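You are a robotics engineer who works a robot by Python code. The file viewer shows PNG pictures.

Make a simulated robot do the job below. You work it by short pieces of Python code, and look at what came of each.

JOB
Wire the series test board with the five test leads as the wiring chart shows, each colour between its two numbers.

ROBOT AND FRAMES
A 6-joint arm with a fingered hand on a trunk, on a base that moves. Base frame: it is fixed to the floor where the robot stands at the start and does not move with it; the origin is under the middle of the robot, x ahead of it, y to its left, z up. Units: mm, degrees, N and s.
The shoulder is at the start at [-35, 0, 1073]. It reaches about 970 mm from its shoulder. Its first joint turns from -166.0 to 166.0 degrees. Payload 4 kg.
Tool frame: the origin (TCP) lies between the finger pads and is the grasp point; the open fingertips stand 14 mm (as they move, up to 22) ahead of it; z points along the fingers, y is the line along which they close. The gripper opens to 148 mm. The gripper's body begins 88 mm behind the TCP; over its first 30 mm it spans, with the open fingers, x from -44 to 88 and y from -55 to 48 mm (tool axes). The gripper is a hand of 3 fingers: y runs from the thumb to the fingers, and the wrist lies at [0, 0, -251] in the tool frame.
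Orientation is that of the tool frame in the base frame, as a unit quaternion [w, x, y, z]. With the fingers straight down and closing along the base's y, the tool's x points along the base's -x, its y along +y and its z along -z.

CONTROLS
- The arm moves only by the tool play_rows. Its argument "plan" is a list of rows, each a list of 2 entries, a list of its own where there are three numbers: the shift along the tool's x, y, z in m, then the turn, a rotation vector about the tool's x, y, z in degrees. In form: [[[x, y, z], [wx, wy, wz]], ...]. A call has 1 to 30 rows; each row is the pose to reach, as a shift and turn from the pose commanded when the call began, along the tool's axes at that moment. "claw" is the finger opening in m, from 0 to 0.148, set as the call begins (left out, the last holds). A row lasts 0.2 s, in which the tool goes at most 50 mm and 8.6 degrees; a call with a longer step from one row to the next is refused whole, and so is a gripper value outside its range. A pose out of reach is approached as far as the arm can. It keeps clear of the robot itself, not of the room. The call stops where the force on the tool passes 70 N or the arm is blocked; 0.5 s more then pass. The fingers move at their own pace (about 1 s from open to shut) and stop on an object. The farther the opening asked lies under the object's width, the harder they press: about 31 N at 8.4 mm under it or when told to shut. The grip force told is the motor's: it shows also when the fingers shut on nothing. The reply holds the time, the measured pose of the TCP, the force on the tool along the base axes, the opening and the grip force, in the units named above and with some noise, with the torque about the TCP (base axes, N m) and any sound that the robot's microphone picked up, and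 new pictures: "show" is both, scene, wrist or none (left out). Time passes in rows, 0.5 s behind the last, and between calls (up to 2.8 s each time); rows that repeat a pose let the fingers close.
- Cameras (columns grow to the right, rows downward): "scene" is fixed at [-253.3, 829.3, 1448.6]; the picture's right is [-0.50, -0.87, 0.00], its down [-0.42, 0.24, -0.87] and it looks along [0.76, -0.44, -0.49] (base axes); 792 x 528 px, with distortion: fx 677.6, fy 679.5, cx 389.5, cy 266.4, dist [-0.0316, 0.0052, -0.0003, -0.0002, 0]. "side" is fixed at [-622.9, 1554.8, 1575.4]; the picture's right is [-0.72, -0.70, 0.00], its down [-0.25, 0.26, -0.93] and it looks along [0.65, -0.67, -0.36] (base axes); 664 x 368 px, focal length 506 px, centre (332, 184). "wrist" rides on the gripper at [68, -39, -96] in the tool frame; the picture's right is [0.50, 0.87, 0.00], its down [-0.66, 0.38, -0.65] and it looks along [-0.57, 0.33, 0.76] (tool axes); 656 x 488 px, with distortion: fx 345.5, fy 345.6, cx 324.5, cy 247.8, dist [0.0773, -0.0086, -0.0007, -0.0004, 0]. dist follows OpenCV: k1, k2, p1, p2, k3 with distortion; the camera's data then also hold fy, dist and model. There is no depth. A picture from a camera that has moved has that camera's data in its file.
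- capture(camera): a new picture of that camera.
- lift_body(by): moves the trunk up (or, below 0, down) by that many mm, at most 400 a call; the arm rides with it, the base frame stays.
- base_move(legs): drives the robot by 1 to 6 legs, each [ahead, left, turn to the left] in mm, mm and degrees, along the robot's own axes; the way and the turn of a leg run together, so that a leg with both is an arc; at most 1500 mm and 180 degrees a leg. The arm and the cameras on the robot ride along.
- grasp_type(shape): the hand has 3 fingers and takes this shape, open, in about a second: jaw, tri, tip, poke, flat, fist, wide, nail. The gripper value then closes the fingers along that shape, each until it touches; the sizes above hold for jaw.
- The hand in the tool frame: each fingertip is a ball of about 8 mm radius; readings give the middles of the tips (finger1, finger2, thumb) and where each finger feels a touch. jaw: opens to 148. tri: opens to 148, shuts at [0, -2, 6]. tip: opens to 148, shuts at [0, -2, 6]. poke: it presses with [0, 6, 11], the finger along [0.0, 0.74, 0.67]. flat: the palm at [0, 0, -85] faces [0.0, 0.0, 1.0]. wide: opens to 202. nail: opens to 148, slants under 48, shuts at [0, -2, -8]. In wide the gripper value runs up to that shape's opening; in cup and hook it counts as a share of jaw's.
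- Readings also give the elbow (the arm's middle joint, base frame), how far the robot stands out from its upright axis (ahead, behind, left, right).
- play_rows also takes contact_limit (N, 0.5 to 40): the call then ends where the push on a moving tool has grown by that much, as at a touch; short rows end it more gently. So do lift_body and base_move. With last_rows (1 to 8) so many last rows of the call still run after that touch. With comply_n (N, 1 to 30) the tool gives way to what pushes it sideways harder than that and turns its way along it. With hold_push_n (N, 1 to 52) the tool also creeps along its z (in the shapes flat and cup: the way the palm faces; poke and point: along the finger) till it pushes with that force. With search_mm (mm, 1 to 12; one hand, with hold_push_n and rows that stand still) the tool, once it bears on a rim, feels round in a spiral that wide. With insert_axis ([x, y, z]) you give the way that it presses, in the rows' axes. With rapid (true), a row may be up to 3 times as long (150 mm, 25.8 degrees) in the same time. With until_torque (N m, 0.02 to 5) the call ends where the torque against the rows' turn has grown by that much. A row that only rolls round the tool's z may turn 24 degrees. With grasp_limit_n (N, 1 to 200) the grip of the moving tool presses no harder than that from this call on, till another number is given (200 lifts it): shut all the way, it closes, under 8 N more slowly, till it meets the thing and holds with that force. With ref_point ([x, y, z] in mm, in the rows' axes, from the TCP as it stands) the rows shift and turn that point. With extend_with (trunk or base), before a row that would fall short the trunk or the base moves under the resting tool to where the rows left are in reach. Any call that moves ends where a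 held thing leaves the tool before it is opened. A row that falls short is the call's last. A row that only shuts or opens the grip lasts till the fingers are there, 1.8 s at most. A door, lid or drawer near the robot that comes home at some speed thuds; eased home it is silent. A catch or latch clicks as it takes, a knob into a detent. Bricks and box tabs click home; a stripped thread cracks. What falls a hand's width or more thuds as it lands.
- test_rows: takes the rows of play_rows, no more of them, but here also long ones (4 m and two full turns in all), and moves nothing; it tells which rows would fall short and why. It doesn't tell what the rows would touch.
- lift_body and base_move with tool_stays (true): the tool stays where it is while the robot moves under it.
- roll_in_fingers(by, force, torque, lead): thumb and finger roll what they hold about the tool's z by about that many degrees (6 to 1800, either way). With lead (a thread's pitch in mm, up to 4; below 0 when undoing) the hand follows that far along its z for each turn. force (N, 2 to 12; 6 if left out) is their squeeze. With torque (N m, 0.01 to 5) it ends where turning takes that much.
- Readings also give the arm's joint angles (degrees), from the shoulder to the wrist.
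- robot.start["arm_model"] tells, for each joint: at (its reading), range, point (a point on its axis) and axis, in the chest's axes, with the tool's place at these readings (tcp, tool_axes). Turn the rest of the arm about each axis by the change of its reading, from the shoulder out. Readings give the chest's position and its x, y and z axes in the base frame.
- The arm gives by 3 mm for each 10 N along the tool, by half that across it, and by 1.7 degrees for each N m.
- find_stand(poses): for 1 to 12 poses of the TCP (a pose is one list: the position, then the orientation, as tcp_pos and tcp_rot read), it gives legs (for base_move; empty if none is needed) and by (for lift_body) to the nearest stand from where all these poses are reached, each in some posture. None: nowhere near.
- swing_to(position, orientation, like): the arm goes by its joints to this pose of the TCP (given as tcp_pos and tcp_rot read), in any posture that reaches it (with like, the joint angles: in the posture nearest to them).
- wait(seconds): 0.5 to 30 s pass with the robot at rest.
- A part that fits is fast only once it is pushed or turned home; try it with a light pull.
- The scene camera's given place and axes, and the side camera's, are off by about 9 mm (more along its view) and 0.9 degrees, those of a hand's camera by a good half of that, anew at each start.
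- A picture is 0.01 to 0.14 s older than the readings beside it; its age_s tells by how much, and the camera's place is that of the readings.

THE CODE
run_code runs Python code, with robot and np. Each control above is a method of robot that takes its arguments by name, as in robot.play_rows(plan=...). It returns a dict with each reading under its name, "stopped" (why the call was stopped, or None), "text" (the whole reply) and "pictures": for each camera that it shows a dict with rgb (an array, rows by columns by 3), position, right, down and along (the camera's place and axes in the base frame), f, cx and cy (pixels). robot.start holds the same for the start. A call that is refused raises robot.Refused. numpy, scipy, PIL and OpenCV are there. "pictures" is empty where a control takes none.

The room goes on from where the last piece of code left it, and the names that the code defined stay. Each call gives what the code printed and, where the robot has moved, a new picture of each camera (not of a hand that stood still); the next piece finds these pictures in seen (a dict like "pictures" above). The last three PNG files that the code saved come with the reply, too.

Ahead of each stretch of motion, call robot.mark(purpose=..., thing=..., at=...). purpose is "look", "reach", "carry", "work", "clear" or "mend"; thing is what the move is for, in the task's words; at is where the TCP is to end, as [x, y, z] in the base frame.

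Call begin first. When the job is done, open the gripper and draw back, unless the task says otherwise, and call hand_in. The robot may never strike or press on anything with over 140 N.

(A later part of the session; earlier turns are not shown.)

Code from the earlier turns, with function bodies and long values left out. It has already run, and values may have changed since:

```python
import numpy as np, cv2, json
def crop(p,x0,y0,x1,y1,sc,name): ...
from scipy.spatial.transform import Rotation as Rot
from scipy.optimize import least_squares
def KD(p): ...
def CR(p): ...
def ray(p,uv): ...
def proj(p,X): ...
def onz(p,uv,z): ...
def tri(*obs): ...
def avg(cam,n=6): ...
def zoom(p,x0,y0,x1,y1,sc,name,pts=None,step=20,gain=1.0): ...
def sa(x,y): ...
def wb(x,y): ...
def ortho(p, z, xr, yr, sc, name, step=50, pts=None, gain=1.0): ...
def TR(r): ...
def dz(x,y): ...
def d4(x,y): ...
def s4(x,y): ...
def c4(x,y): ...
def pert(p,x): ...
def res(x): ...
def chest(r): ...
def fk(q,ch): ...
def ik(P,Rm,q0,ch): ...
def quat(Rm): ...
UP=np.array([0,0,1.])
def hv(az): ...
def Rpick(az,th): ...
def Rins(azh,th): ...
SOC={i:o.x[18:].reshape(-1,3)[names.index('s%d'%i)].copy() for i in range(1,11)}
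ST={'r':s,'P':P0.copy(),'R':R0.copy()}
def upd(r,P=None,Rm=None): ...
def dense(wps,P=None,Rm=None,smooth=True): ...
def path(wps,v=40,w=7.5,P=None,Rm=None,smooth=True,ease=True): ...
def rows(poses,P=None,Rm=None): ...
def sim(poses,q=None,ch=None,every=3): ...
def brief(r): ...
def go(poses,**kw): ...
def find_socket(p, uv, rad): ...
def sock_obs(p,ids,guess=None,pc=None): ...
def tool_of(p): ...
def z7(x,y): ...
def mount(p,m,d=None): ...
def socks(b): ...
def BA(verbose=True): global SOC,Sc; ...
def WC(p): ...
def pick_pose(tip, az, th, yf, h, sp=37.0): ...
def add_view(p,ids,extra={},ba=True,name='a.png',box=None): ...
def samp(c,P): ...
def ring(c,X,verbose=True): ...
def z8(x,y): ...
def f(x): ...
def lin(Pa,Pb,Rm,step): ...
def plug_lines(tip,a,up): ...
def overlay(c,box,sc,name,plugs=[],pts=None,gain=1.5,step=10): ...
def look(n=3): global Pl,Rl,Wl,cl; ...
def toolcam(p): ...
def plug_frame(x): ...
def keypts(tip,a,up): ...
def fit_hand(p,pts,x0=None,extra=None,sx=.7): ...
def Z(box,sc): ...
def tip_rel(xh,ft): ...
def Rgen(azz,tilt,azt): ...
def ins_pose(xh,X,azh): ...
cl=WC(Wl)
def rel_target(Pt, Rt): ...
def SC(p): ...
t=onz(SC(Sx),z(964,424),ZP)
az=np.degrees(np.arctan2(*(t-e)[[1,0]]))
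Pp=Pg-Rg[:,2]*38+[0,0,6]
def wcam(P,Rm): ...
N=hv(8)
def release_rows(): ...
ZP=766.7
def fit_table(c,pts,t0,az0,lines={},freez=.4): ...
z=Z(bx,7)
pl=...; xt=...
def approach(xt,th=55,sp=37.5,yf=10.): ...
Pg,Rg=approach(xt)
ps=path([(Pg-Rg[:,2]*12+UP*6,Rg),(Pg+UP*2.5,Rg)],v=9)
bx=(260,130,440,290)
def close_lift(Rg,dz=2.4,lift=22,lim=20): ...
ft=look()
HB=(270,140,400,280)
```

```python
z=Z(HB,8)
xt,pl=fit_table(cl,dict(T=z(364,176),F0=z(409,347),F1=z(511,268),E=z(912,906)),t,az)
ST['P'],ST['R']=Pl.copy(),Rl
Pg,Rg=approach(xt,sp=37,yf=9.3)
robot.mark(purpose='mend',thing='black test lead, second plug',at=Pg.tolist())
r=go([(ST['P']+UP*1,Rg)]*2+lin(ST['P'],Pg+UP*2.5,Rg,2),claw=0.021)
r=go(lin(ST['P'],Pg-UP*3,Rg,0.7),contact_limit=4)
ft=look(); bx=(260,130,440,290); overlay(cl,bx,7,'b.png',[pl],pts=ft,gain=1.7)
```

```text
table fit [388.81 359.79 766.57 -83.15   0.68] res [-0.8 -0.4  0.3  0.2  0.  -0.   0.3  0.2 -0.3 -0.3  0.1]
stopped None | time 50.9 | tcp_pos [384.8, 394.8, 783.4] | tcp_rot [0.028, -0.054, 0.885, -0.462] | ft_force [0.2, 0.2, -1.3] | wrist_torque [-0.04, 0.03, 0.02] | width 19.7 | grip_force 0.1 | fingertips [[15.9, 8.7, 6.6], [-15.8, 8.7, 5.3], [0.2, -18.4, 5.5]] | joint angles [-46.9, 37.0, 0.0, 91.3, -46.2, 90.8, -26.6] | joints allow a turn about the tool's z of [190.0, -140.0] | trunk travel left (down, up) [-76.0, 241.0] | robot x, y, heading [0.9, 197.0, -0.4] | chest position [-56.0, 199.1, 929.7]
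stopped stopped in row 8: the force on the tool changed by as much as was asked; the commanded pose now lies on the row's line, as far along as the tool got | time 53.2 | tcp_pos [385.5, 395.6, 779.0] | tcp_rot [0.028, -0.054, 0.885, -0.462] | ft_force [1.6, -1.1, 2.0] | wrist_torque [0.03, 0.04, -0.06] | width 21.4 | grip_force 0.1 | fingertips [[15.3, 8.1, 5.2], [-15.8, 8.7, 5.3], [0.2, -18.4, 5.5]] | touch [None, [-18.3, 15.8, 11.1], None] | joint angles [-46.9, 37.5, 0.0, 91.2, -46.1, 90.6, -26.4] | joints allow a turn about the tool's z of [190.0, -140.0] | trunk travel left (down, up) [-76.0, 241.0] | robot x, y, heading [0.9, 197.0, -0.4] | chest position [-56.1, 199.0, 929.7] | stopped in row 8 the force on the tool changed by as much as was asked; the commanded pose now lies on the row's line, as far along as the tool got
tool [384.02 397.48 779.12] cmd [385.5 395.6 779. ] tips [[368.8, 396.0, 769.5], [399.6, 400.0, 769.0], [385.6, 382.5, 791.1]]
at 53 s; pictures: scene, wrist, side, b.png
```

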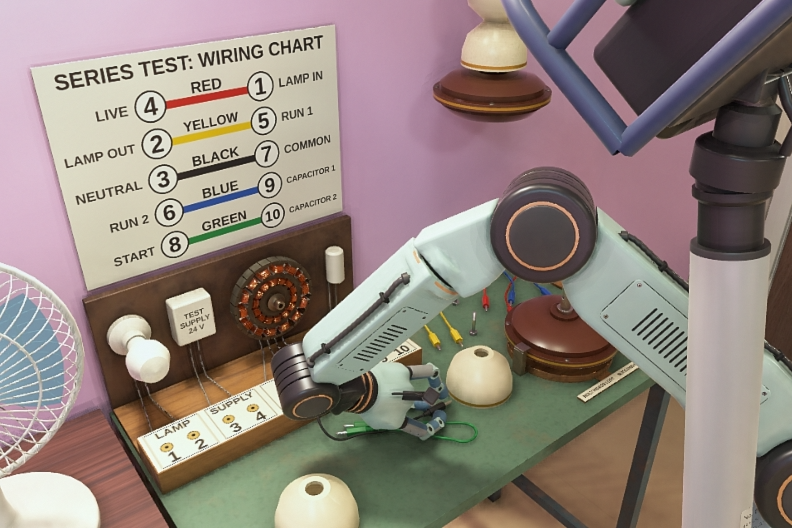

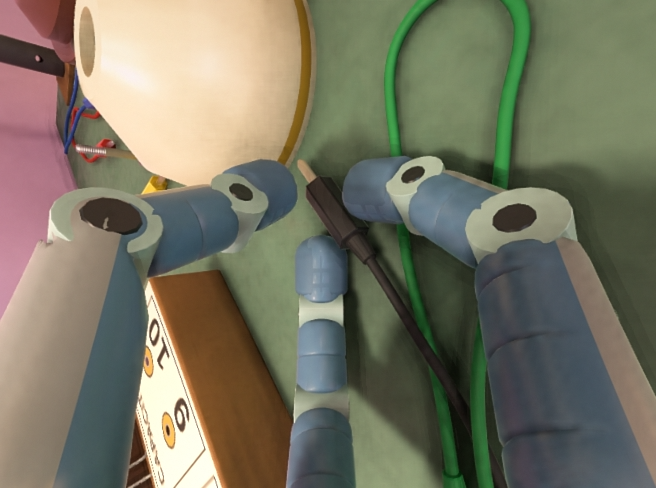

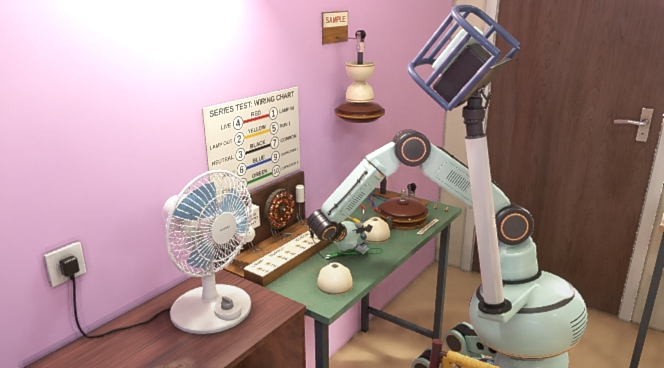

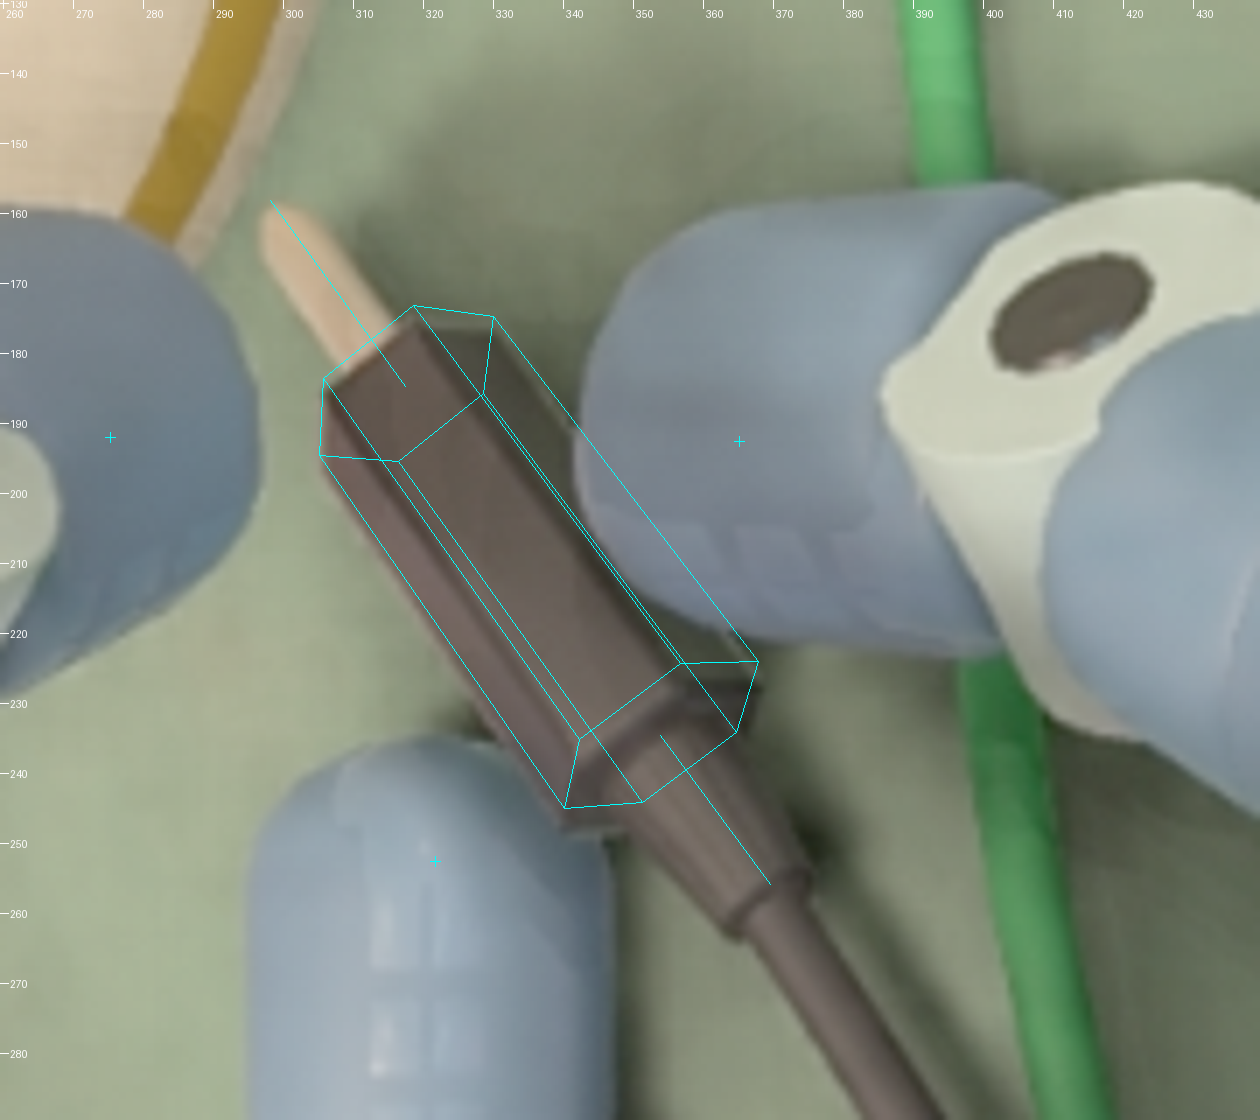

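```python
ST['R']=Rg; Pb=ST['P'].copy(); Pc=Pb-UP*2.4
r=go(lin(Pb,Pc,Rg,1.2)+[(Pc,Rg)]*3,claw=0.009)
ft=look(); overlay(cl,bx,7,'b.png',[pl],pts=ft,gain=1.7)
```

```text
stopped None | time 54.7 | tcp_pos [384.5, 395.4, 776.3] | tcp_rot [0.028, -0.054, 0.885, -0.462] | ft_force [0.4, 0.2, 0.1] | mean force [-0.27, 0.11, 0.49] | wrist_torque [-0.01, 0.0, 0.0] | width 10.7 | grip_force 8.5 | fingertips [[10.2, 2.0, 3.3], [-11.0, 2.4, 4.6], [-0.3, -6.1, 1.8]] | touch [[4.8, 2.8, 5.4], [-4.3, 2.5, 6.5], None] | joint angles [-46.8, 37.8, 0.0, 91.2, -46.2, 90.3, -26.3] | joints allow a turn about the tool's z of [190.0, -140.0] | trunk travel left (down, up) [-76.0, 241.0] | robot x, y, heading [0.9, 197.0, -0.4] | chest position [-56.0, 199.1, 929.7]
tool [384.92 395.99 775.16] cmd [385.5 395.6 776.6] tips [[375.0, 393.2, 771.6], [396.1, 394.9, 770.6], [385.8, 391.1, 779.1]]
at 55 s; pictures: scene, wrist, side, b.png
```

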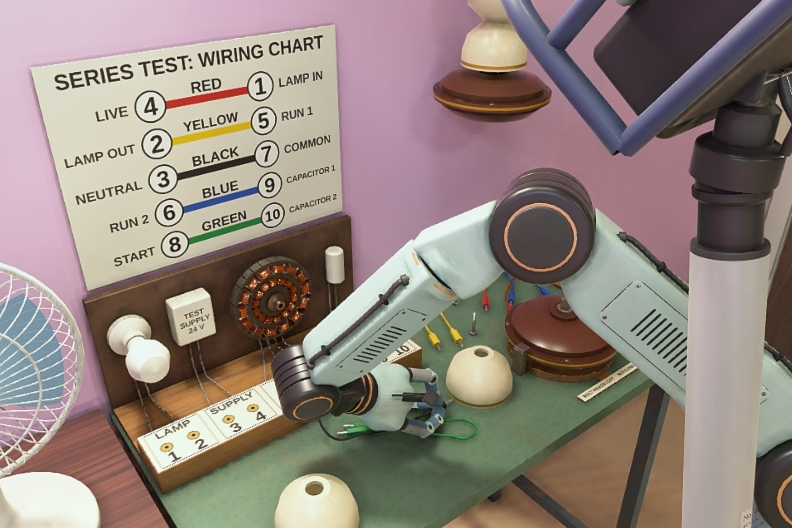

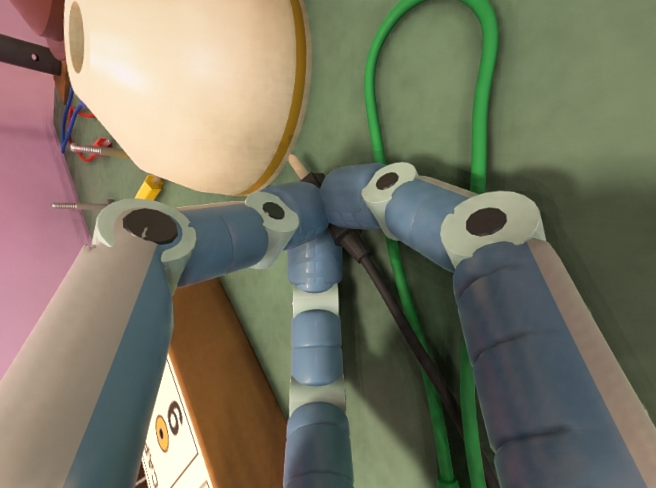

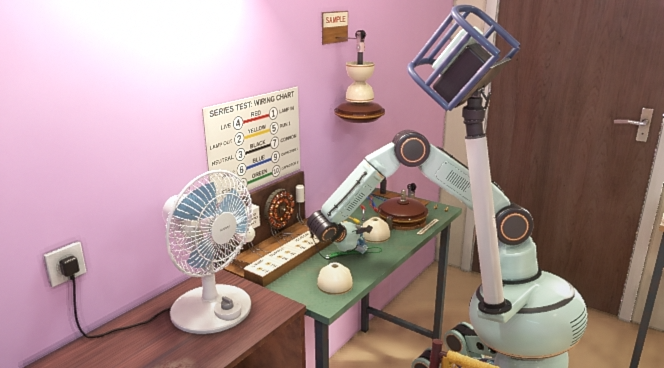

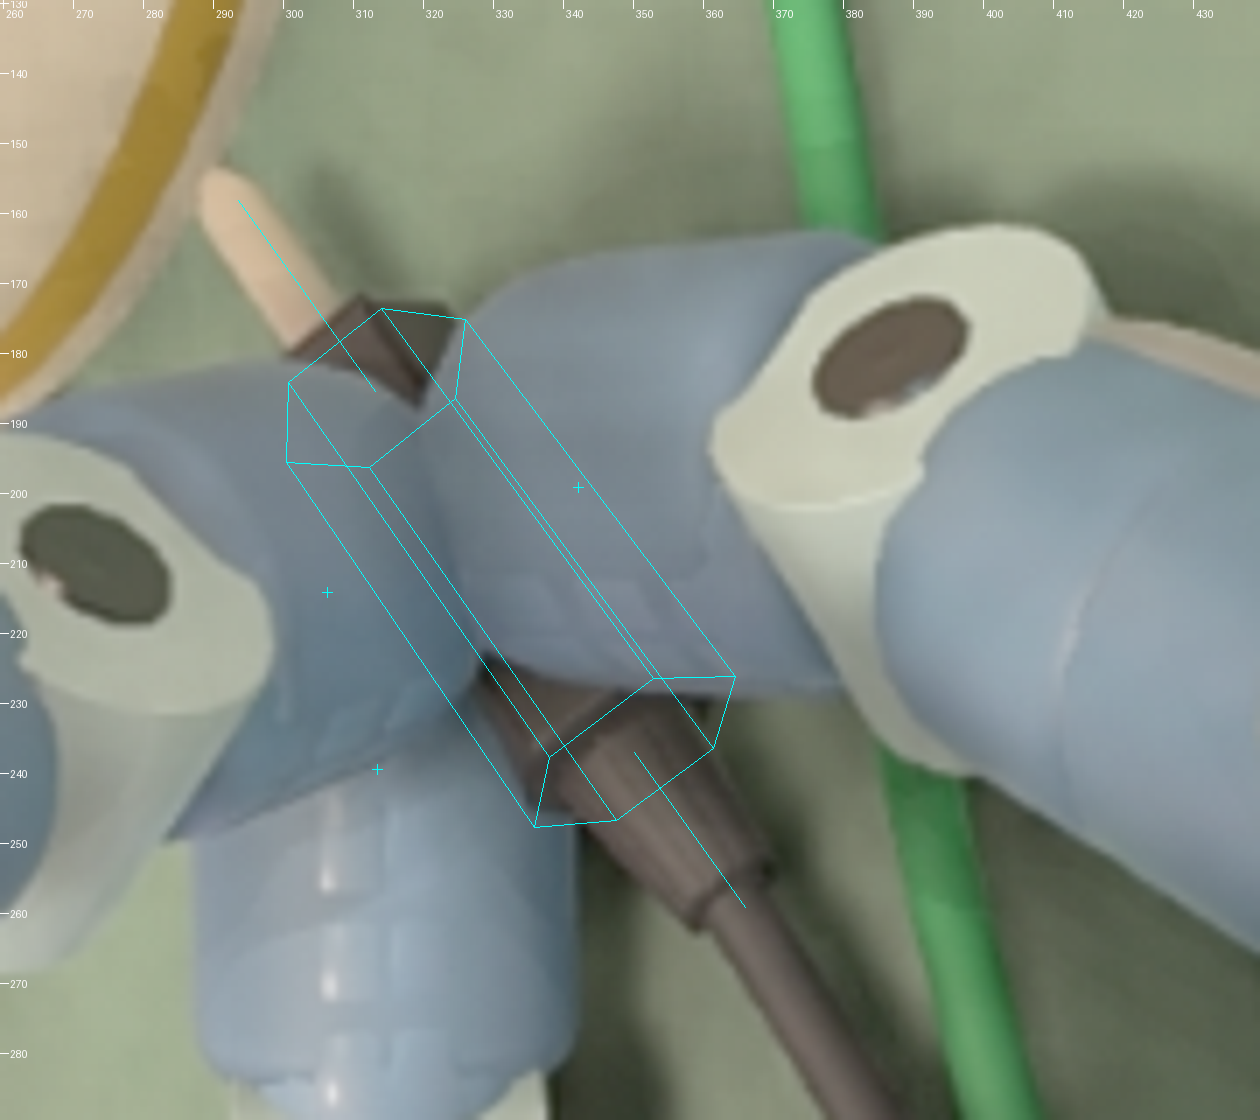

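```python
z=Z(bx,7)
x1=fit_hand(Wl,dict(T=z(226,198),F0=z(284,354),F1=z(361,294),F2=z(452,304),E=z(738,900)))
tip_rel(x1,r['fingertips'])
robot.mark(purpose='carry',thing='black test lead, plug to socket 3',at=(ST['P']+UP*22).tolist())
r=go(lin(ST['P'],ST['P']+UP*22,Rg,5.5))
ft=look(); overlay(toolcam(Wl),HB,8,'b.png',[plug_frame(x1)],gain=1.9)
```

```text
x [ 0.13  6.29  6.29 52.22 -1.61  4.77] sd [0.52 0.37 0.87 0.87 0.62 1.81] tip [  1.14 -15.75  34.74] res [ 0.3 -0.5 -1.9  1.9  2.6 -0.8 -0.8  0.1 -0.2 -0.6  0.6 -0.5  0.6]
behind tip 35.5 lat -9.6 up 6.0 dist 11.3
behind tip 35.3 lat 11.5 up 3.2 dist 11.9
behind tip 32.0 lat 1.6 up 12.5 dist 12.6
stopped stopped in row 2: the held thing left the tool; the commanded pose is now the measured one | time 55.6 | tcp_pos [386.1, 397.0, 779.5] | tcp_rot [0.028, -0.054, 0.885, -0.462] | ft_force [-0.5, -0.8, 1.9] | wrist_torque [0.01, -0.02, -0.04] | width 8.7 | grip_force 0.2 | fingertips [[12.6, 6.2, 7.0], [-12.3, 6.6, 6.8], [0.2, -11.8, 5.8]] | touch [[5.8, 8.5, 9.4], [-5.6, 9.9, 8.9], None] | joint angles [-46.9, 37.5, 0.0, 91.1, -46.2, 90.6, -26.5] | joints allow a turn about the tool's z of [190.0, -140.0] | trunk travel left (down, up) [-76.0, 241.0] | robot x, y, heading [0.9, 197.0, -0.4] | chest position [-56.1, 199.0, 929.7] | stopped in row 2 the held thing left the tool; the commanded pose is now the measured one
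tool [384.85 396.7  780.01] cmd [386.1 397.  779.5] tips [[372.6, 393.0, 770.9], [397.3, 396.4, 770.7], [386.0, 385.3, 786.4]]
at 56 s; pictures: scene, wrist, side, b.png
```

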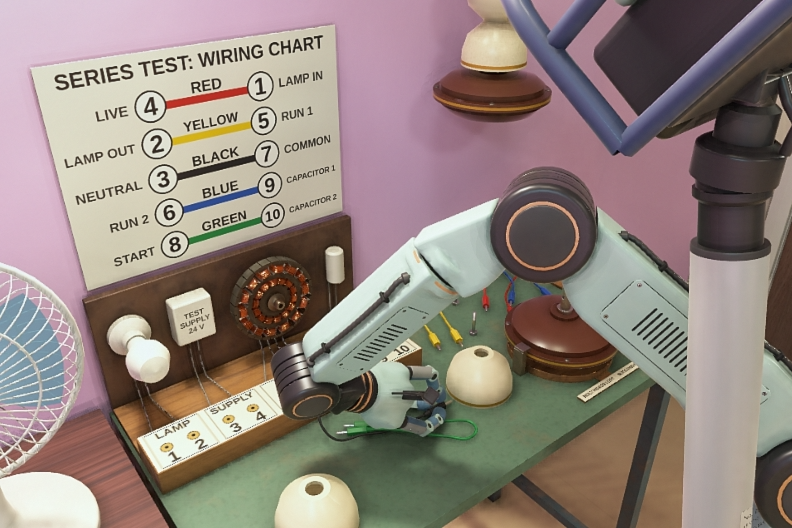

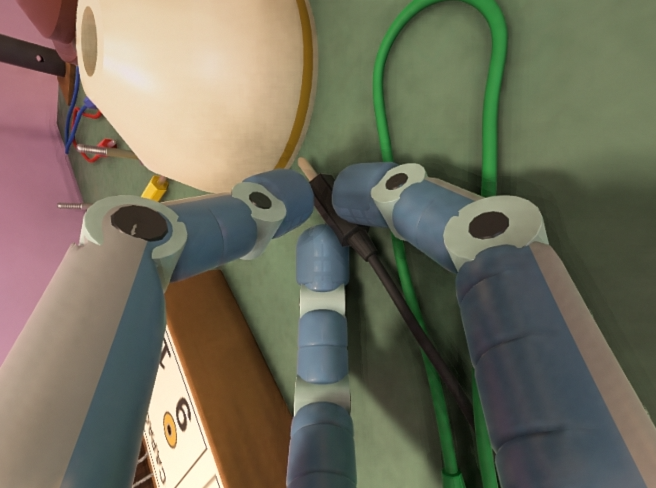

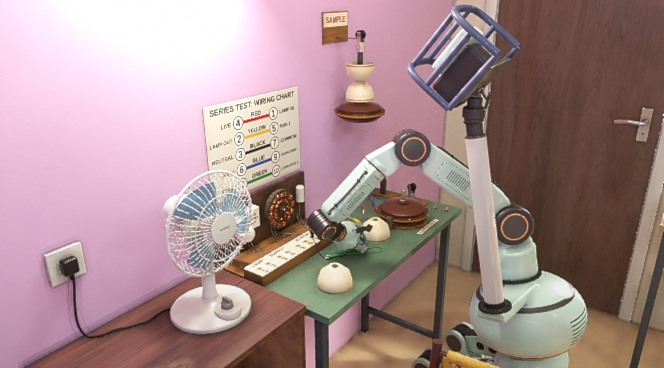

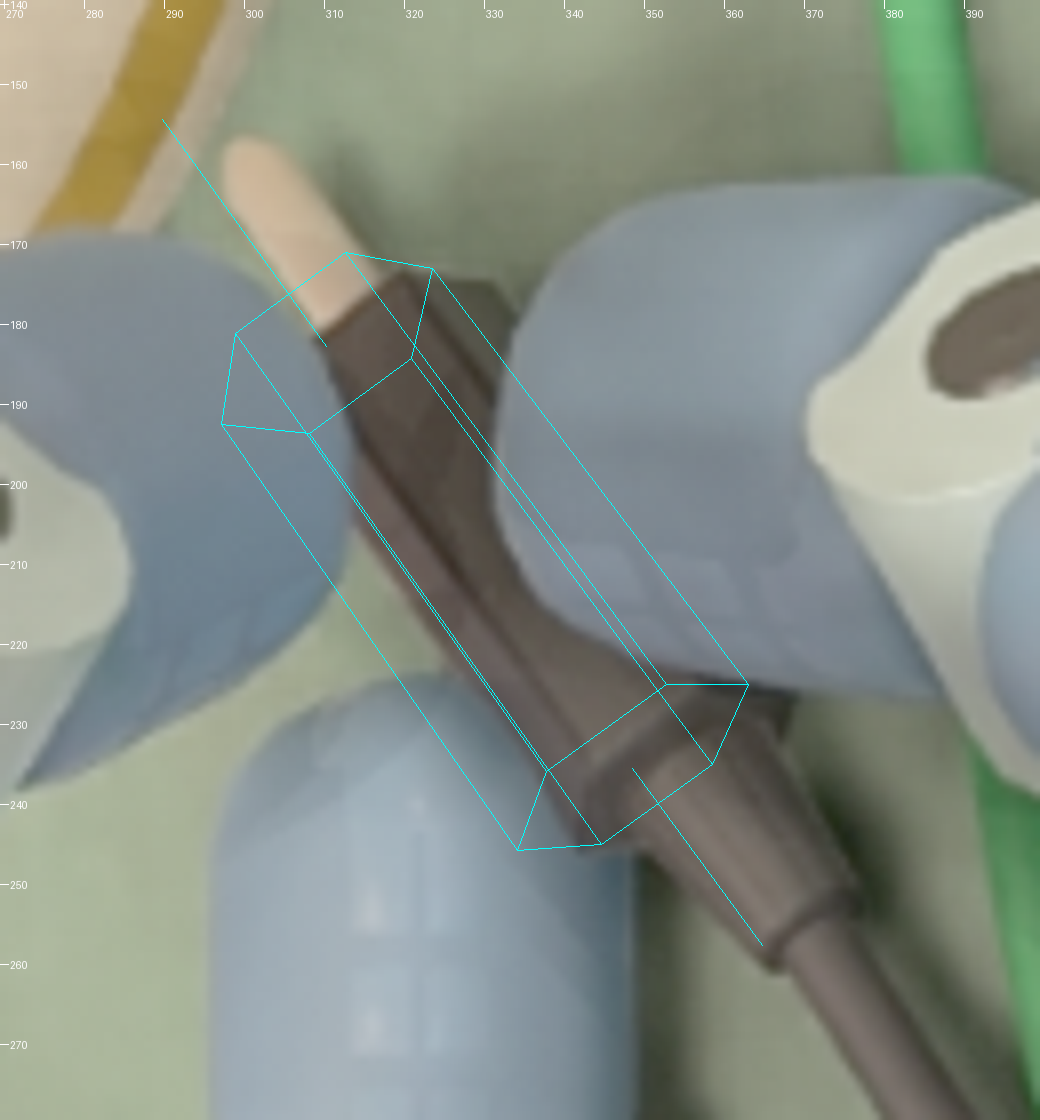

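```python
robot.mark(purpose='mend',thing='black test lead, second plug',at=(ST['P']-UP*4).tolist())
ST['R']=Rg
r=go(lin(ST['P'],ST['P']-UP*3.2,Rg,1.1))
Pb=ST['P'].copy(); Pc=Pb-UP*1.6
r=go(lin(Pb,Pc,Rg,.6)+[(Pc,Rg)]*3,claw=0.0,grasp_limit_n=5)
ft=look(); overlay(toolcam(Wl),HB,8,'b.png',[plug_frame(x1)],gain=1.9)
```

```text
stopped None | time 56.7 | tcp_pos [385.4, 395.7, 776.9] | tcp_rot [0.028, -0.054, 0.885, -0.462] | ft_force [0.1, -0.6, 4.3] | wrist_torque [0.0, 0.02, 0.01] | width 9.8 | grip_force 0.1 | fingertips [[10.7, 5.6, 5.2], [-12.7, 6.1, 5.9], [0.2, -11.8, 5.8]] | touch [[5.0, 7.6, 7.1], [-6.3, 8.0, 8.0], None] | joint angles [-46.9, 37.7, 0.0, 91.1, -46.2, 90.4, -26.3] | joints allow a turn about the tool's z of [190.0, -140.0] | trunk travel left (down, up) [-76.0, 241.0] | robot x, y, heading [0.9, 197.0, -0.4] | chest position [-56.2, 199.0, 929.7]
stopped None | time 58.6 | tcp_pos [385.9, 395.5, 777.5] | tcp_rot [0.028, -0.054, 0.884, -0.463] | ft_force [-0.1, 0.7, 6.6] | mean force [0.34, -0.24, 6.03] | wrist_torque [-0.03, 0.01, 0.02] | width 2.2 | grip_force 5.1 | fingertips [[10.5, 3.0, 5.2], [-10.9, 3.9, 5.0], [-0.6, -4.9, 5.9]] | touch [[4.8, 4.3, 5.9], [-4.9, 4.1, 7.1], [0.0, -0.4, 8.2]] | joint angles [-46.9, 37.9, 0.0, 91.1, -46.3, 90.4, -26.2] | joints allow a turn about the tool's z of [190.0, -140.0] | trunk travel left (down, up) [-76.0, 241.0] | robot x, y, heading [0.9, 197.0, -0.4] | chest position [-56.2, 199.0, 929.7]
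tool [383.57 397.31 776.74] cmd [386.1 397.  774.7] tips [[373.5, 393.5, 771.3], [394.6, 396.8, 770.7], [385.1, 389.8, 777.4]]
at 59 s; pictures: scene, wrist, side, b.png
```

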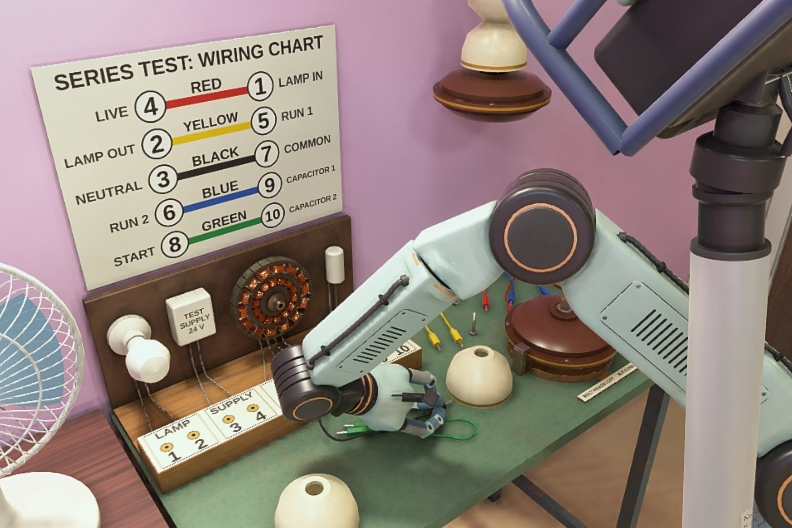

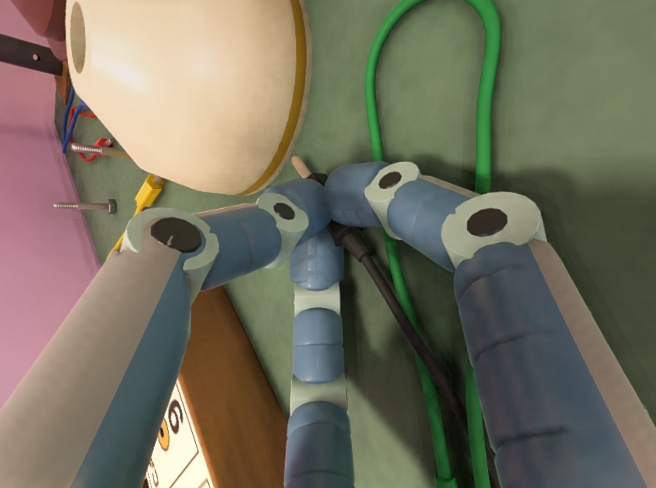

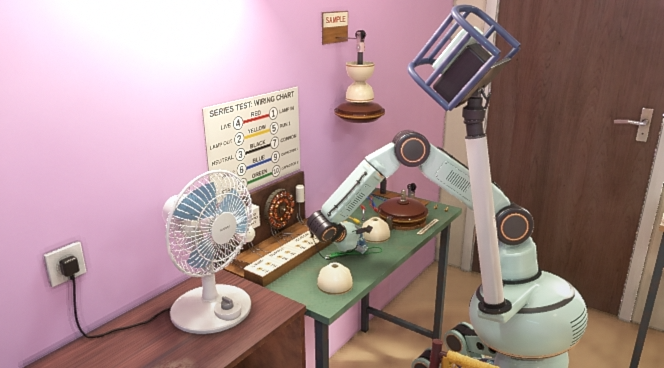

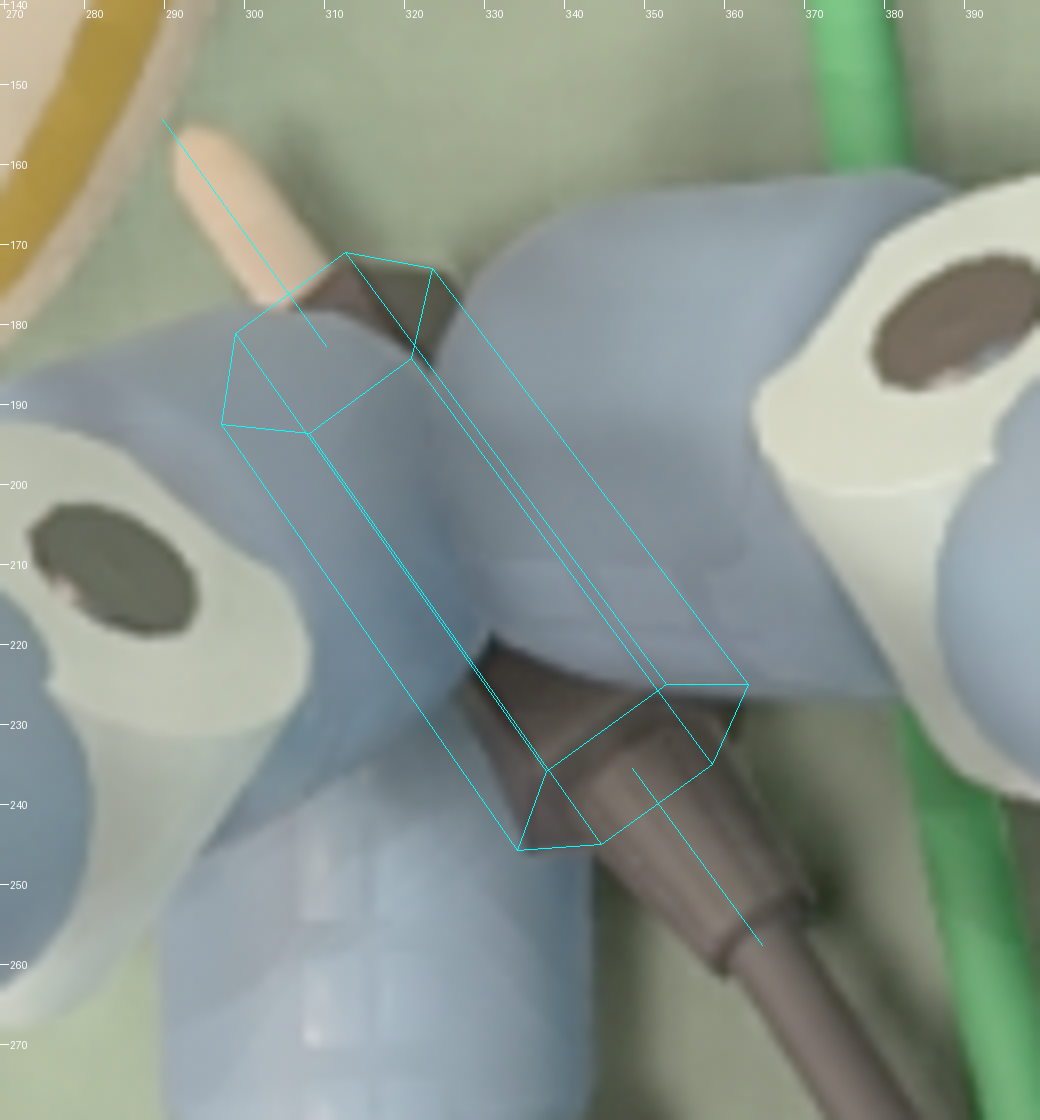

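```python
robot.mark(purpose='carry',thing='black test lead, plug to socket 3',at=(ST['P']+UP*24).tolist())
P=ST['P'].copy()
r=go([(P+UP*d,Rg) for d in(2,5,10,17,24)])
ft=look(); overlay(toolcam(Wl),HB,8,'b.png',[plug_frame(x1)],gain=1.9)
```

```text
stopped None | time 60.0 | tcp_pos [385.0, 397.9, 798.4] | tcp_rot [0.028, -0.053, 0.885, -0.462] | ft_force [0.2, -0.2, -0.2] | wrist_torque [0.0, 0.0, 0.05] | width 1.9 | grip_force 4.7 | fingertips [[10.2, 3.7, 4.8], [-10.1, 4.0, 5.0], [-0.5, -3.9, 4.9]] | joint angles [-47.3, 35.5, 0.0, 91.1, -46.0, 92.1, -27.7] | joints allow a turn about the tool's z of [200.0, -140.0] | trunk travel left (down, up) [-76.0, 241.0] | robot x, y, heading [0.9, 197.0, -0.4] | chest position [-56.0, 199.1, 929.7]
tool [383.31 397.71 797.55] cmd [386.1 397.  798.7] tips [[373.4, 394.7, 791.8], [393.5, 397.1, 791.4], [384.6, 391.6, 797.9]]
at 60 s; pictures: scene, wrist, side, b.png
```

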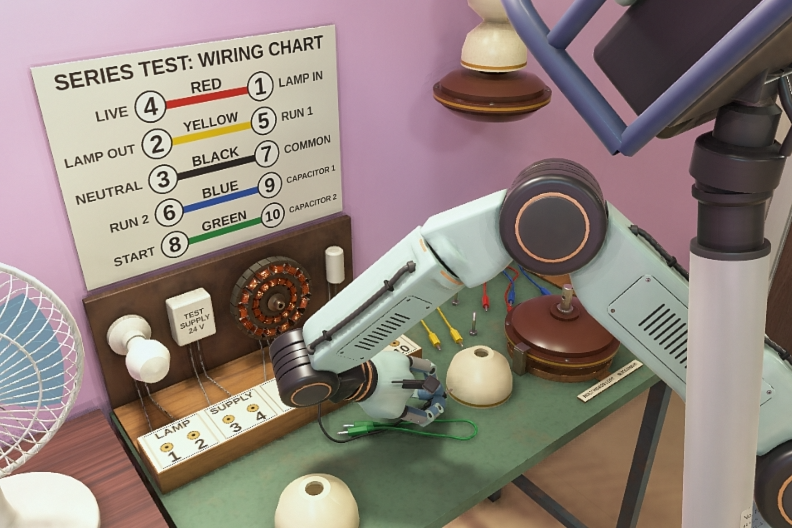

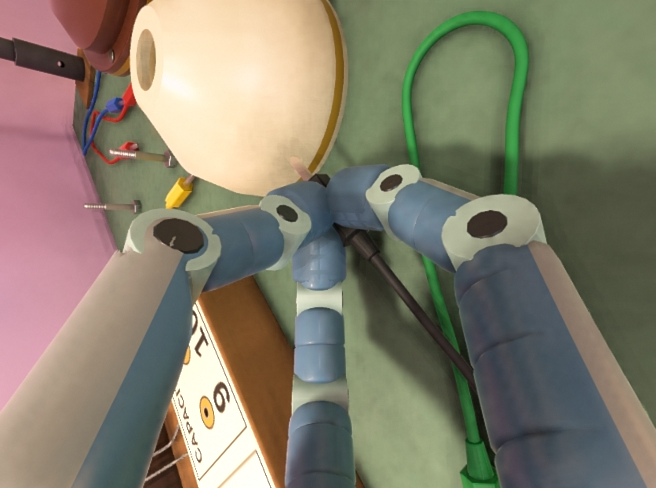

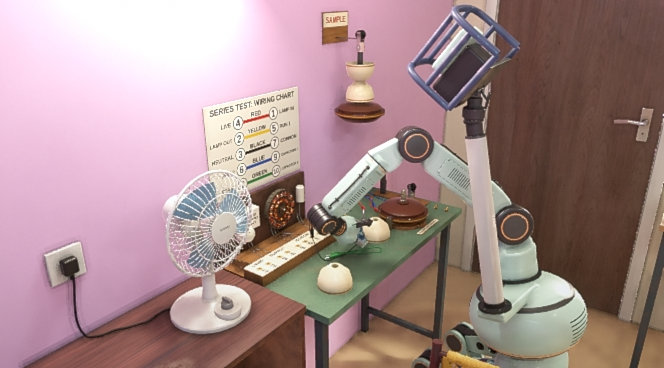

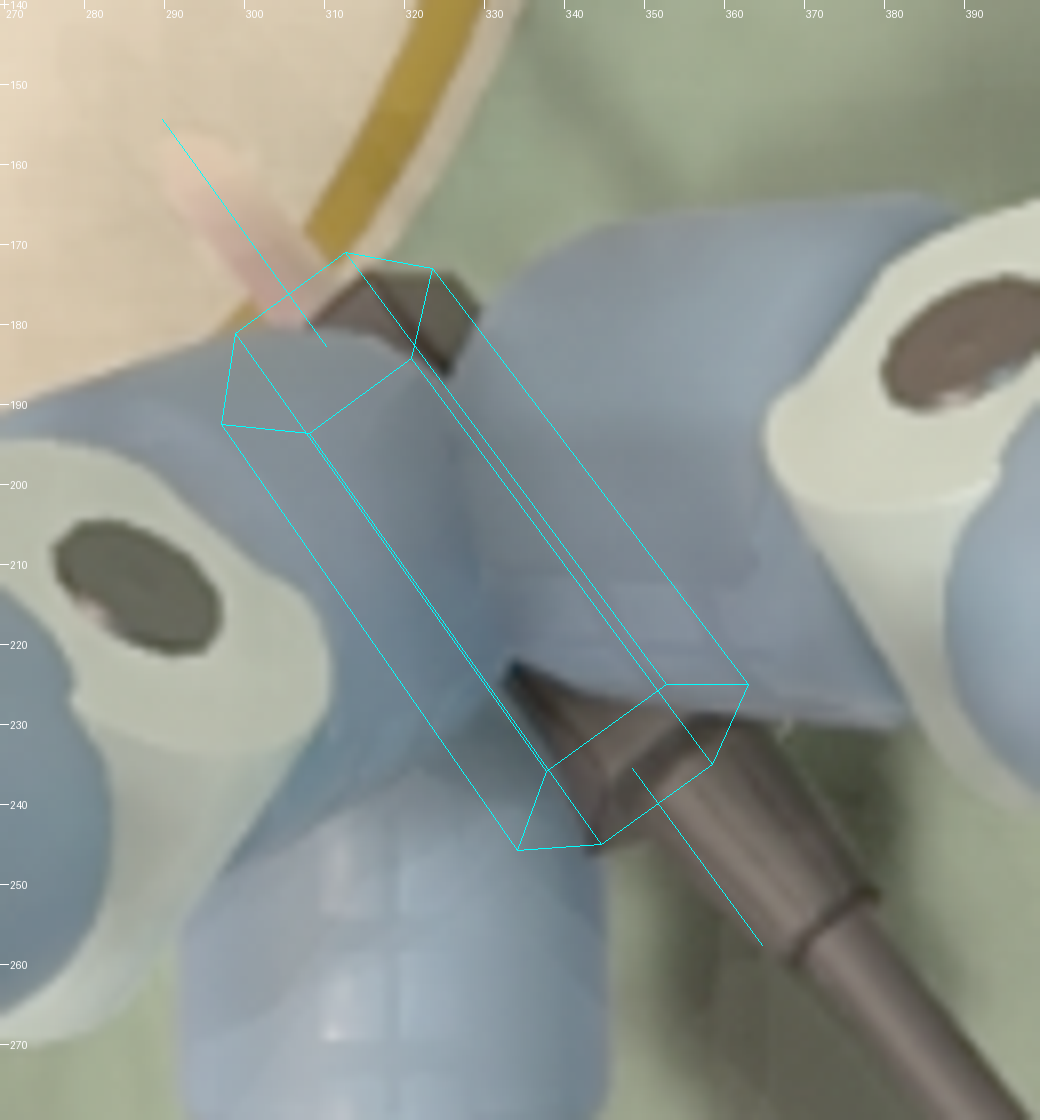

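```python
z=Z(HB,8)
xh=fit_hand(Wl,dict(T=z(208,176),F1=z(366,272),F2=z(445,272),E=z(835,928),Bm=z(590,855)))
tip_rel(xh,r['fingertips'])
Sx=avg('scene',3); zoom(Sx,290,360,520,480,6,'a.png',gain=1.2)
zoom(Wl,380,250,580,488,4,'b.png',gain=1.8)
```

```text
x [ 0.26  9.13  8.07 50.11  0.89 -3.66] sd [0.54 0.41 0.88 0.92 0.63 2.1 ] tip [ -0.3  -13.95  35.69] res [-1.2 -0.5 -0.6  1.1  2.2  0.4 -0.4 -0.2 -0.1 -0.6  0.8  0.3 -0.5]
behind tip 35.2 lat -10.3 up 5.6 dist 11.8
behind tip 34.9 lat 9.9 up 6.6 dist 11.9
behind tip 30.1 lat -0.1 up 12.1 dist 12.1
at 60 s; pictures: a.png, b.png
```

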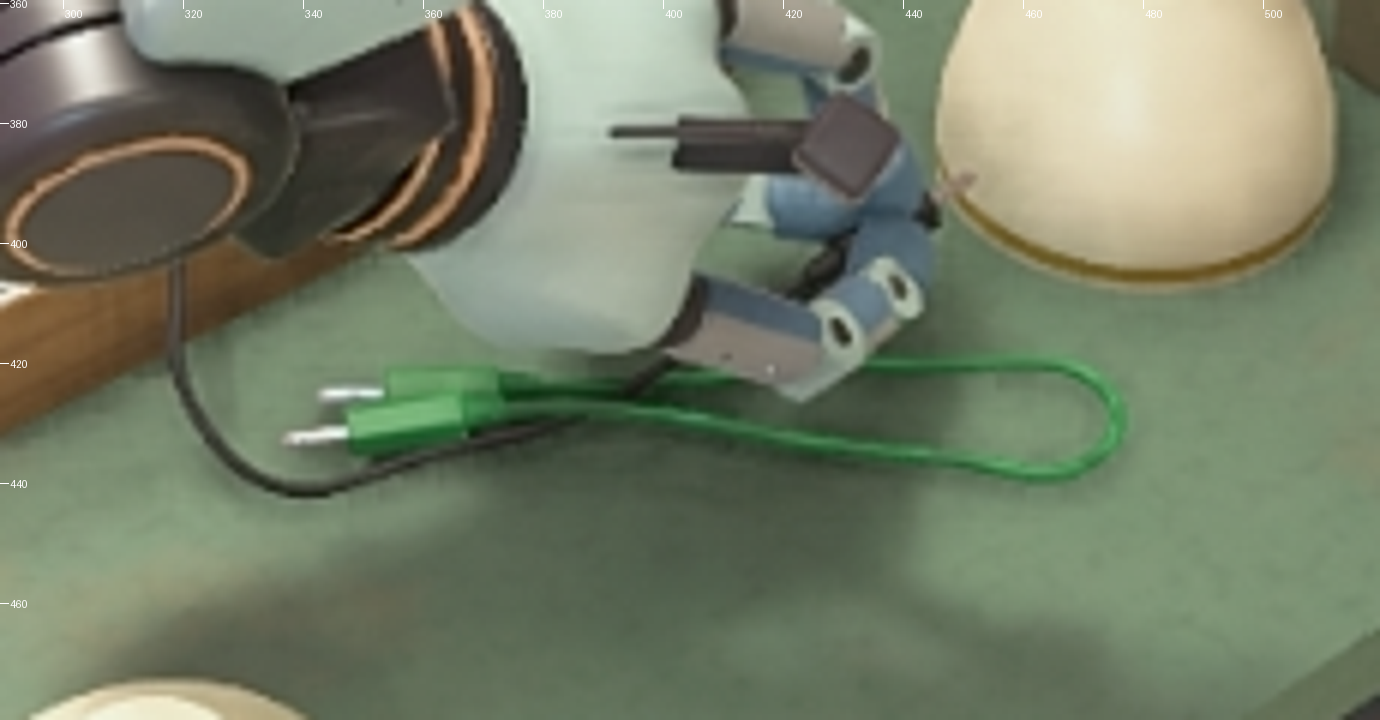

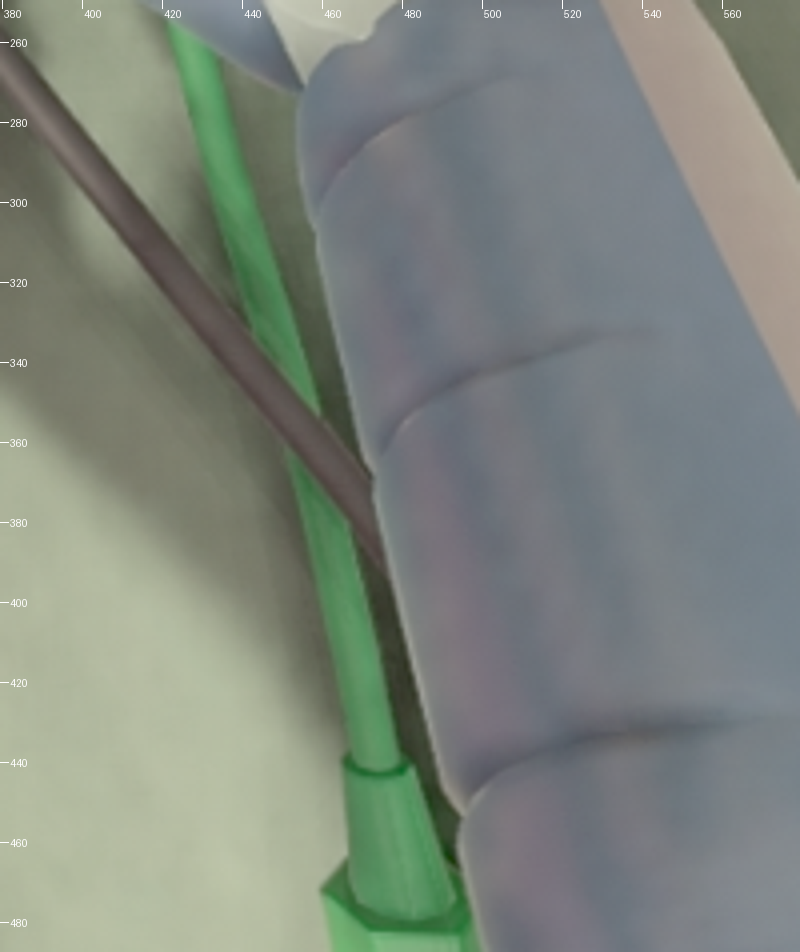

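```python
ST['P'],ST['R']=Pl.copy(),Rl
Ph,Rh=ins_pose(np.r_[xh[:3],47,0,0],SOC[3]+[0,0,14],188); print(Ph)
wps=[([385,440,840],Rgen(-75,42,-95)),([385,505,865],Rgen(-50,26,-130)),([395,580,875],Rgen(-10,28,-165))]
ps=path(wps,v=18,w=6); out=sim(ps,every=3); print(len(ps))
robot.mark(purpose='carry',thing='black test lead, plug to socket 3',at=Ph.tolist())
r=go(ps)
ft=look()
Sx=avg('scene',3); zoom(Sx,200,300,520,510,4,'a.png',gain=1.2)
```

```text
[463.51 674.97 850.75]
0 [383. 402. 802.] [-48.  35.  91. -45.  91. -27.] dq1 el [ 198.  379. 1165.] wr [358. 602. 951.] 
3 [385. 435. 835.] [-50.  28.  92. -43.  86. -18.] dq3 el [ 175.  358. 1198.] wr [ 345.  602. 1017.] 
6 [385. 463. 849.] [-51.  24.  92. -39.  81.  -5.] dq5 el [ 162.  344. 1214.] wr [ 338.  598. 1054.] 
9 [385. 489. 859.] [-52.  21.  93. -38.  74.  10.] dq5 el [ 150.  331. 1227.] wr [ 326.  593. 1079.] 
12 [387. 517. 867.] [-53.  18.  95. -38.  68.  26.] dq6 el [ 140.  322. 1237.] wr [ 311.  590. 1094.] 
15 [391. 548. 871.] [-55.  17.  96. -40.  61.  44.] dq6 el [ 134.  320. 1241.] wr [ 298.  593. 1099.] 
18 [395. 576. 875.] [-57.  17.  97. -45.  56.  64.] dq6 el [ 130.  322. 1242.] wr [ 281.  599. 1097.] 
19 [395. 580. 875.] [-57.  17.  97. -46.  55.  67.] dq3 el [ 129.  323. 1242.] wr [ 279.  600. 1096.] 
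20
stopped None | time 64.4 | tcp_pos [395.9, 579.5, 873.5] | tcp_rot [0.215, 0.592, 0.768, 0.112] | ft_force [0.2, -0.2, -0.3] | wrist_torque [0.01, -0.03, -0.02] | width 1.8 | grip_force 5.1 | fingertips [[9.5, 5.9, 5.3], [-10.1, 4.0, 5.0], [-0.5, -3.9, 4.9]] | joint angles [-57.1, 17.4, 0.0, 96.8, -46.0, 55.4, 66.5] | joints allow a turn about the tool's z of [100.0, -230.0] | trunk travel left (down, up) [-76.0, 241.0] | robot x, y, heading [0.9, 197.0, -0.4] | chest position [-56.0, 199.2, 929.7]
tool [395.48 580.5  873.87] cmd [395. 580. 875.] tips [[401.0, 590.8, 869.8], [403.3, 571.5, 873.2], [394.5, 578.5, 868.0]]
at 65 s; pictures: scene, wrist, side, a.png
```

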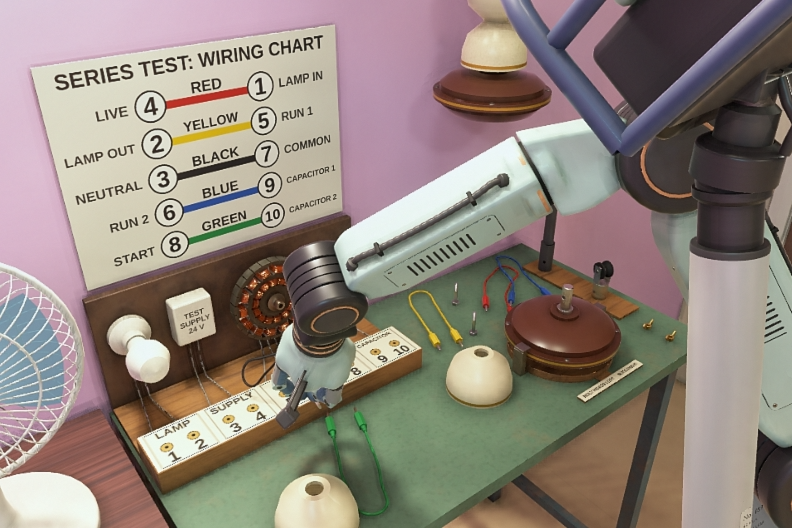

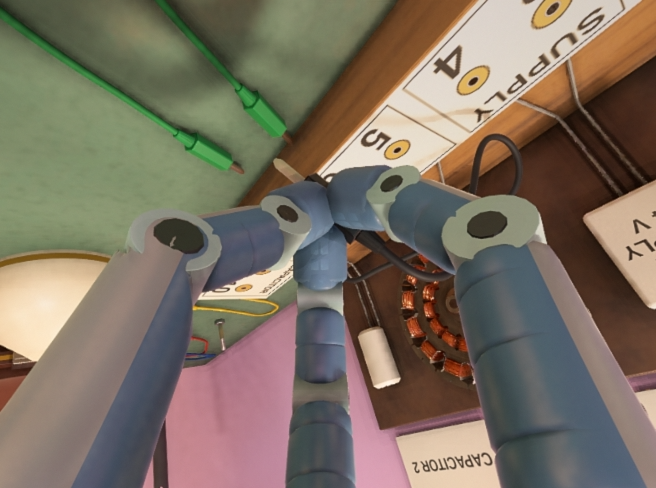

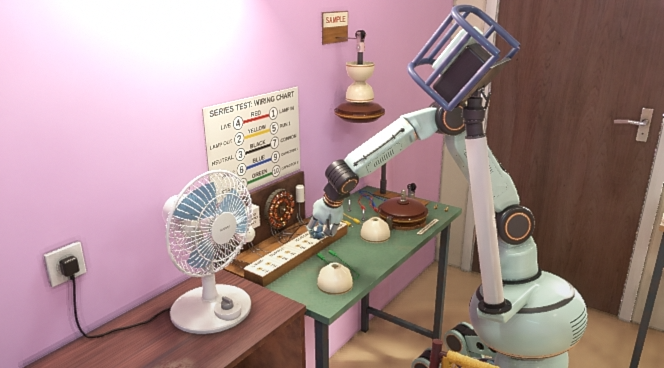

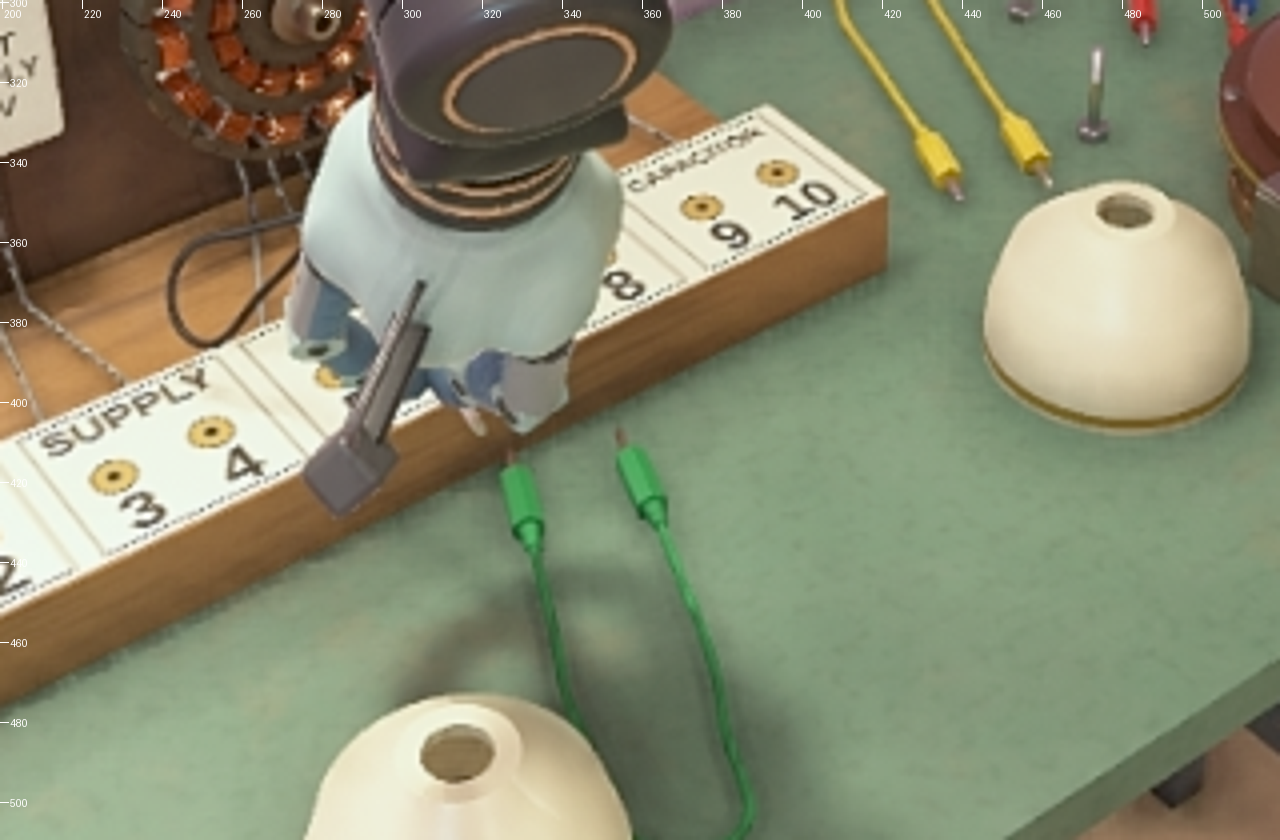

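```python
HB=(260,140,400,280); zoom(Wl,*HB,8,'b.png',gain=1.9,step=10)
zoom(Sx,290,370,350,425,16,'a.png',gain=1.3,step=10)
```

```text
at 65 s; pictures: b.png, a.png
```

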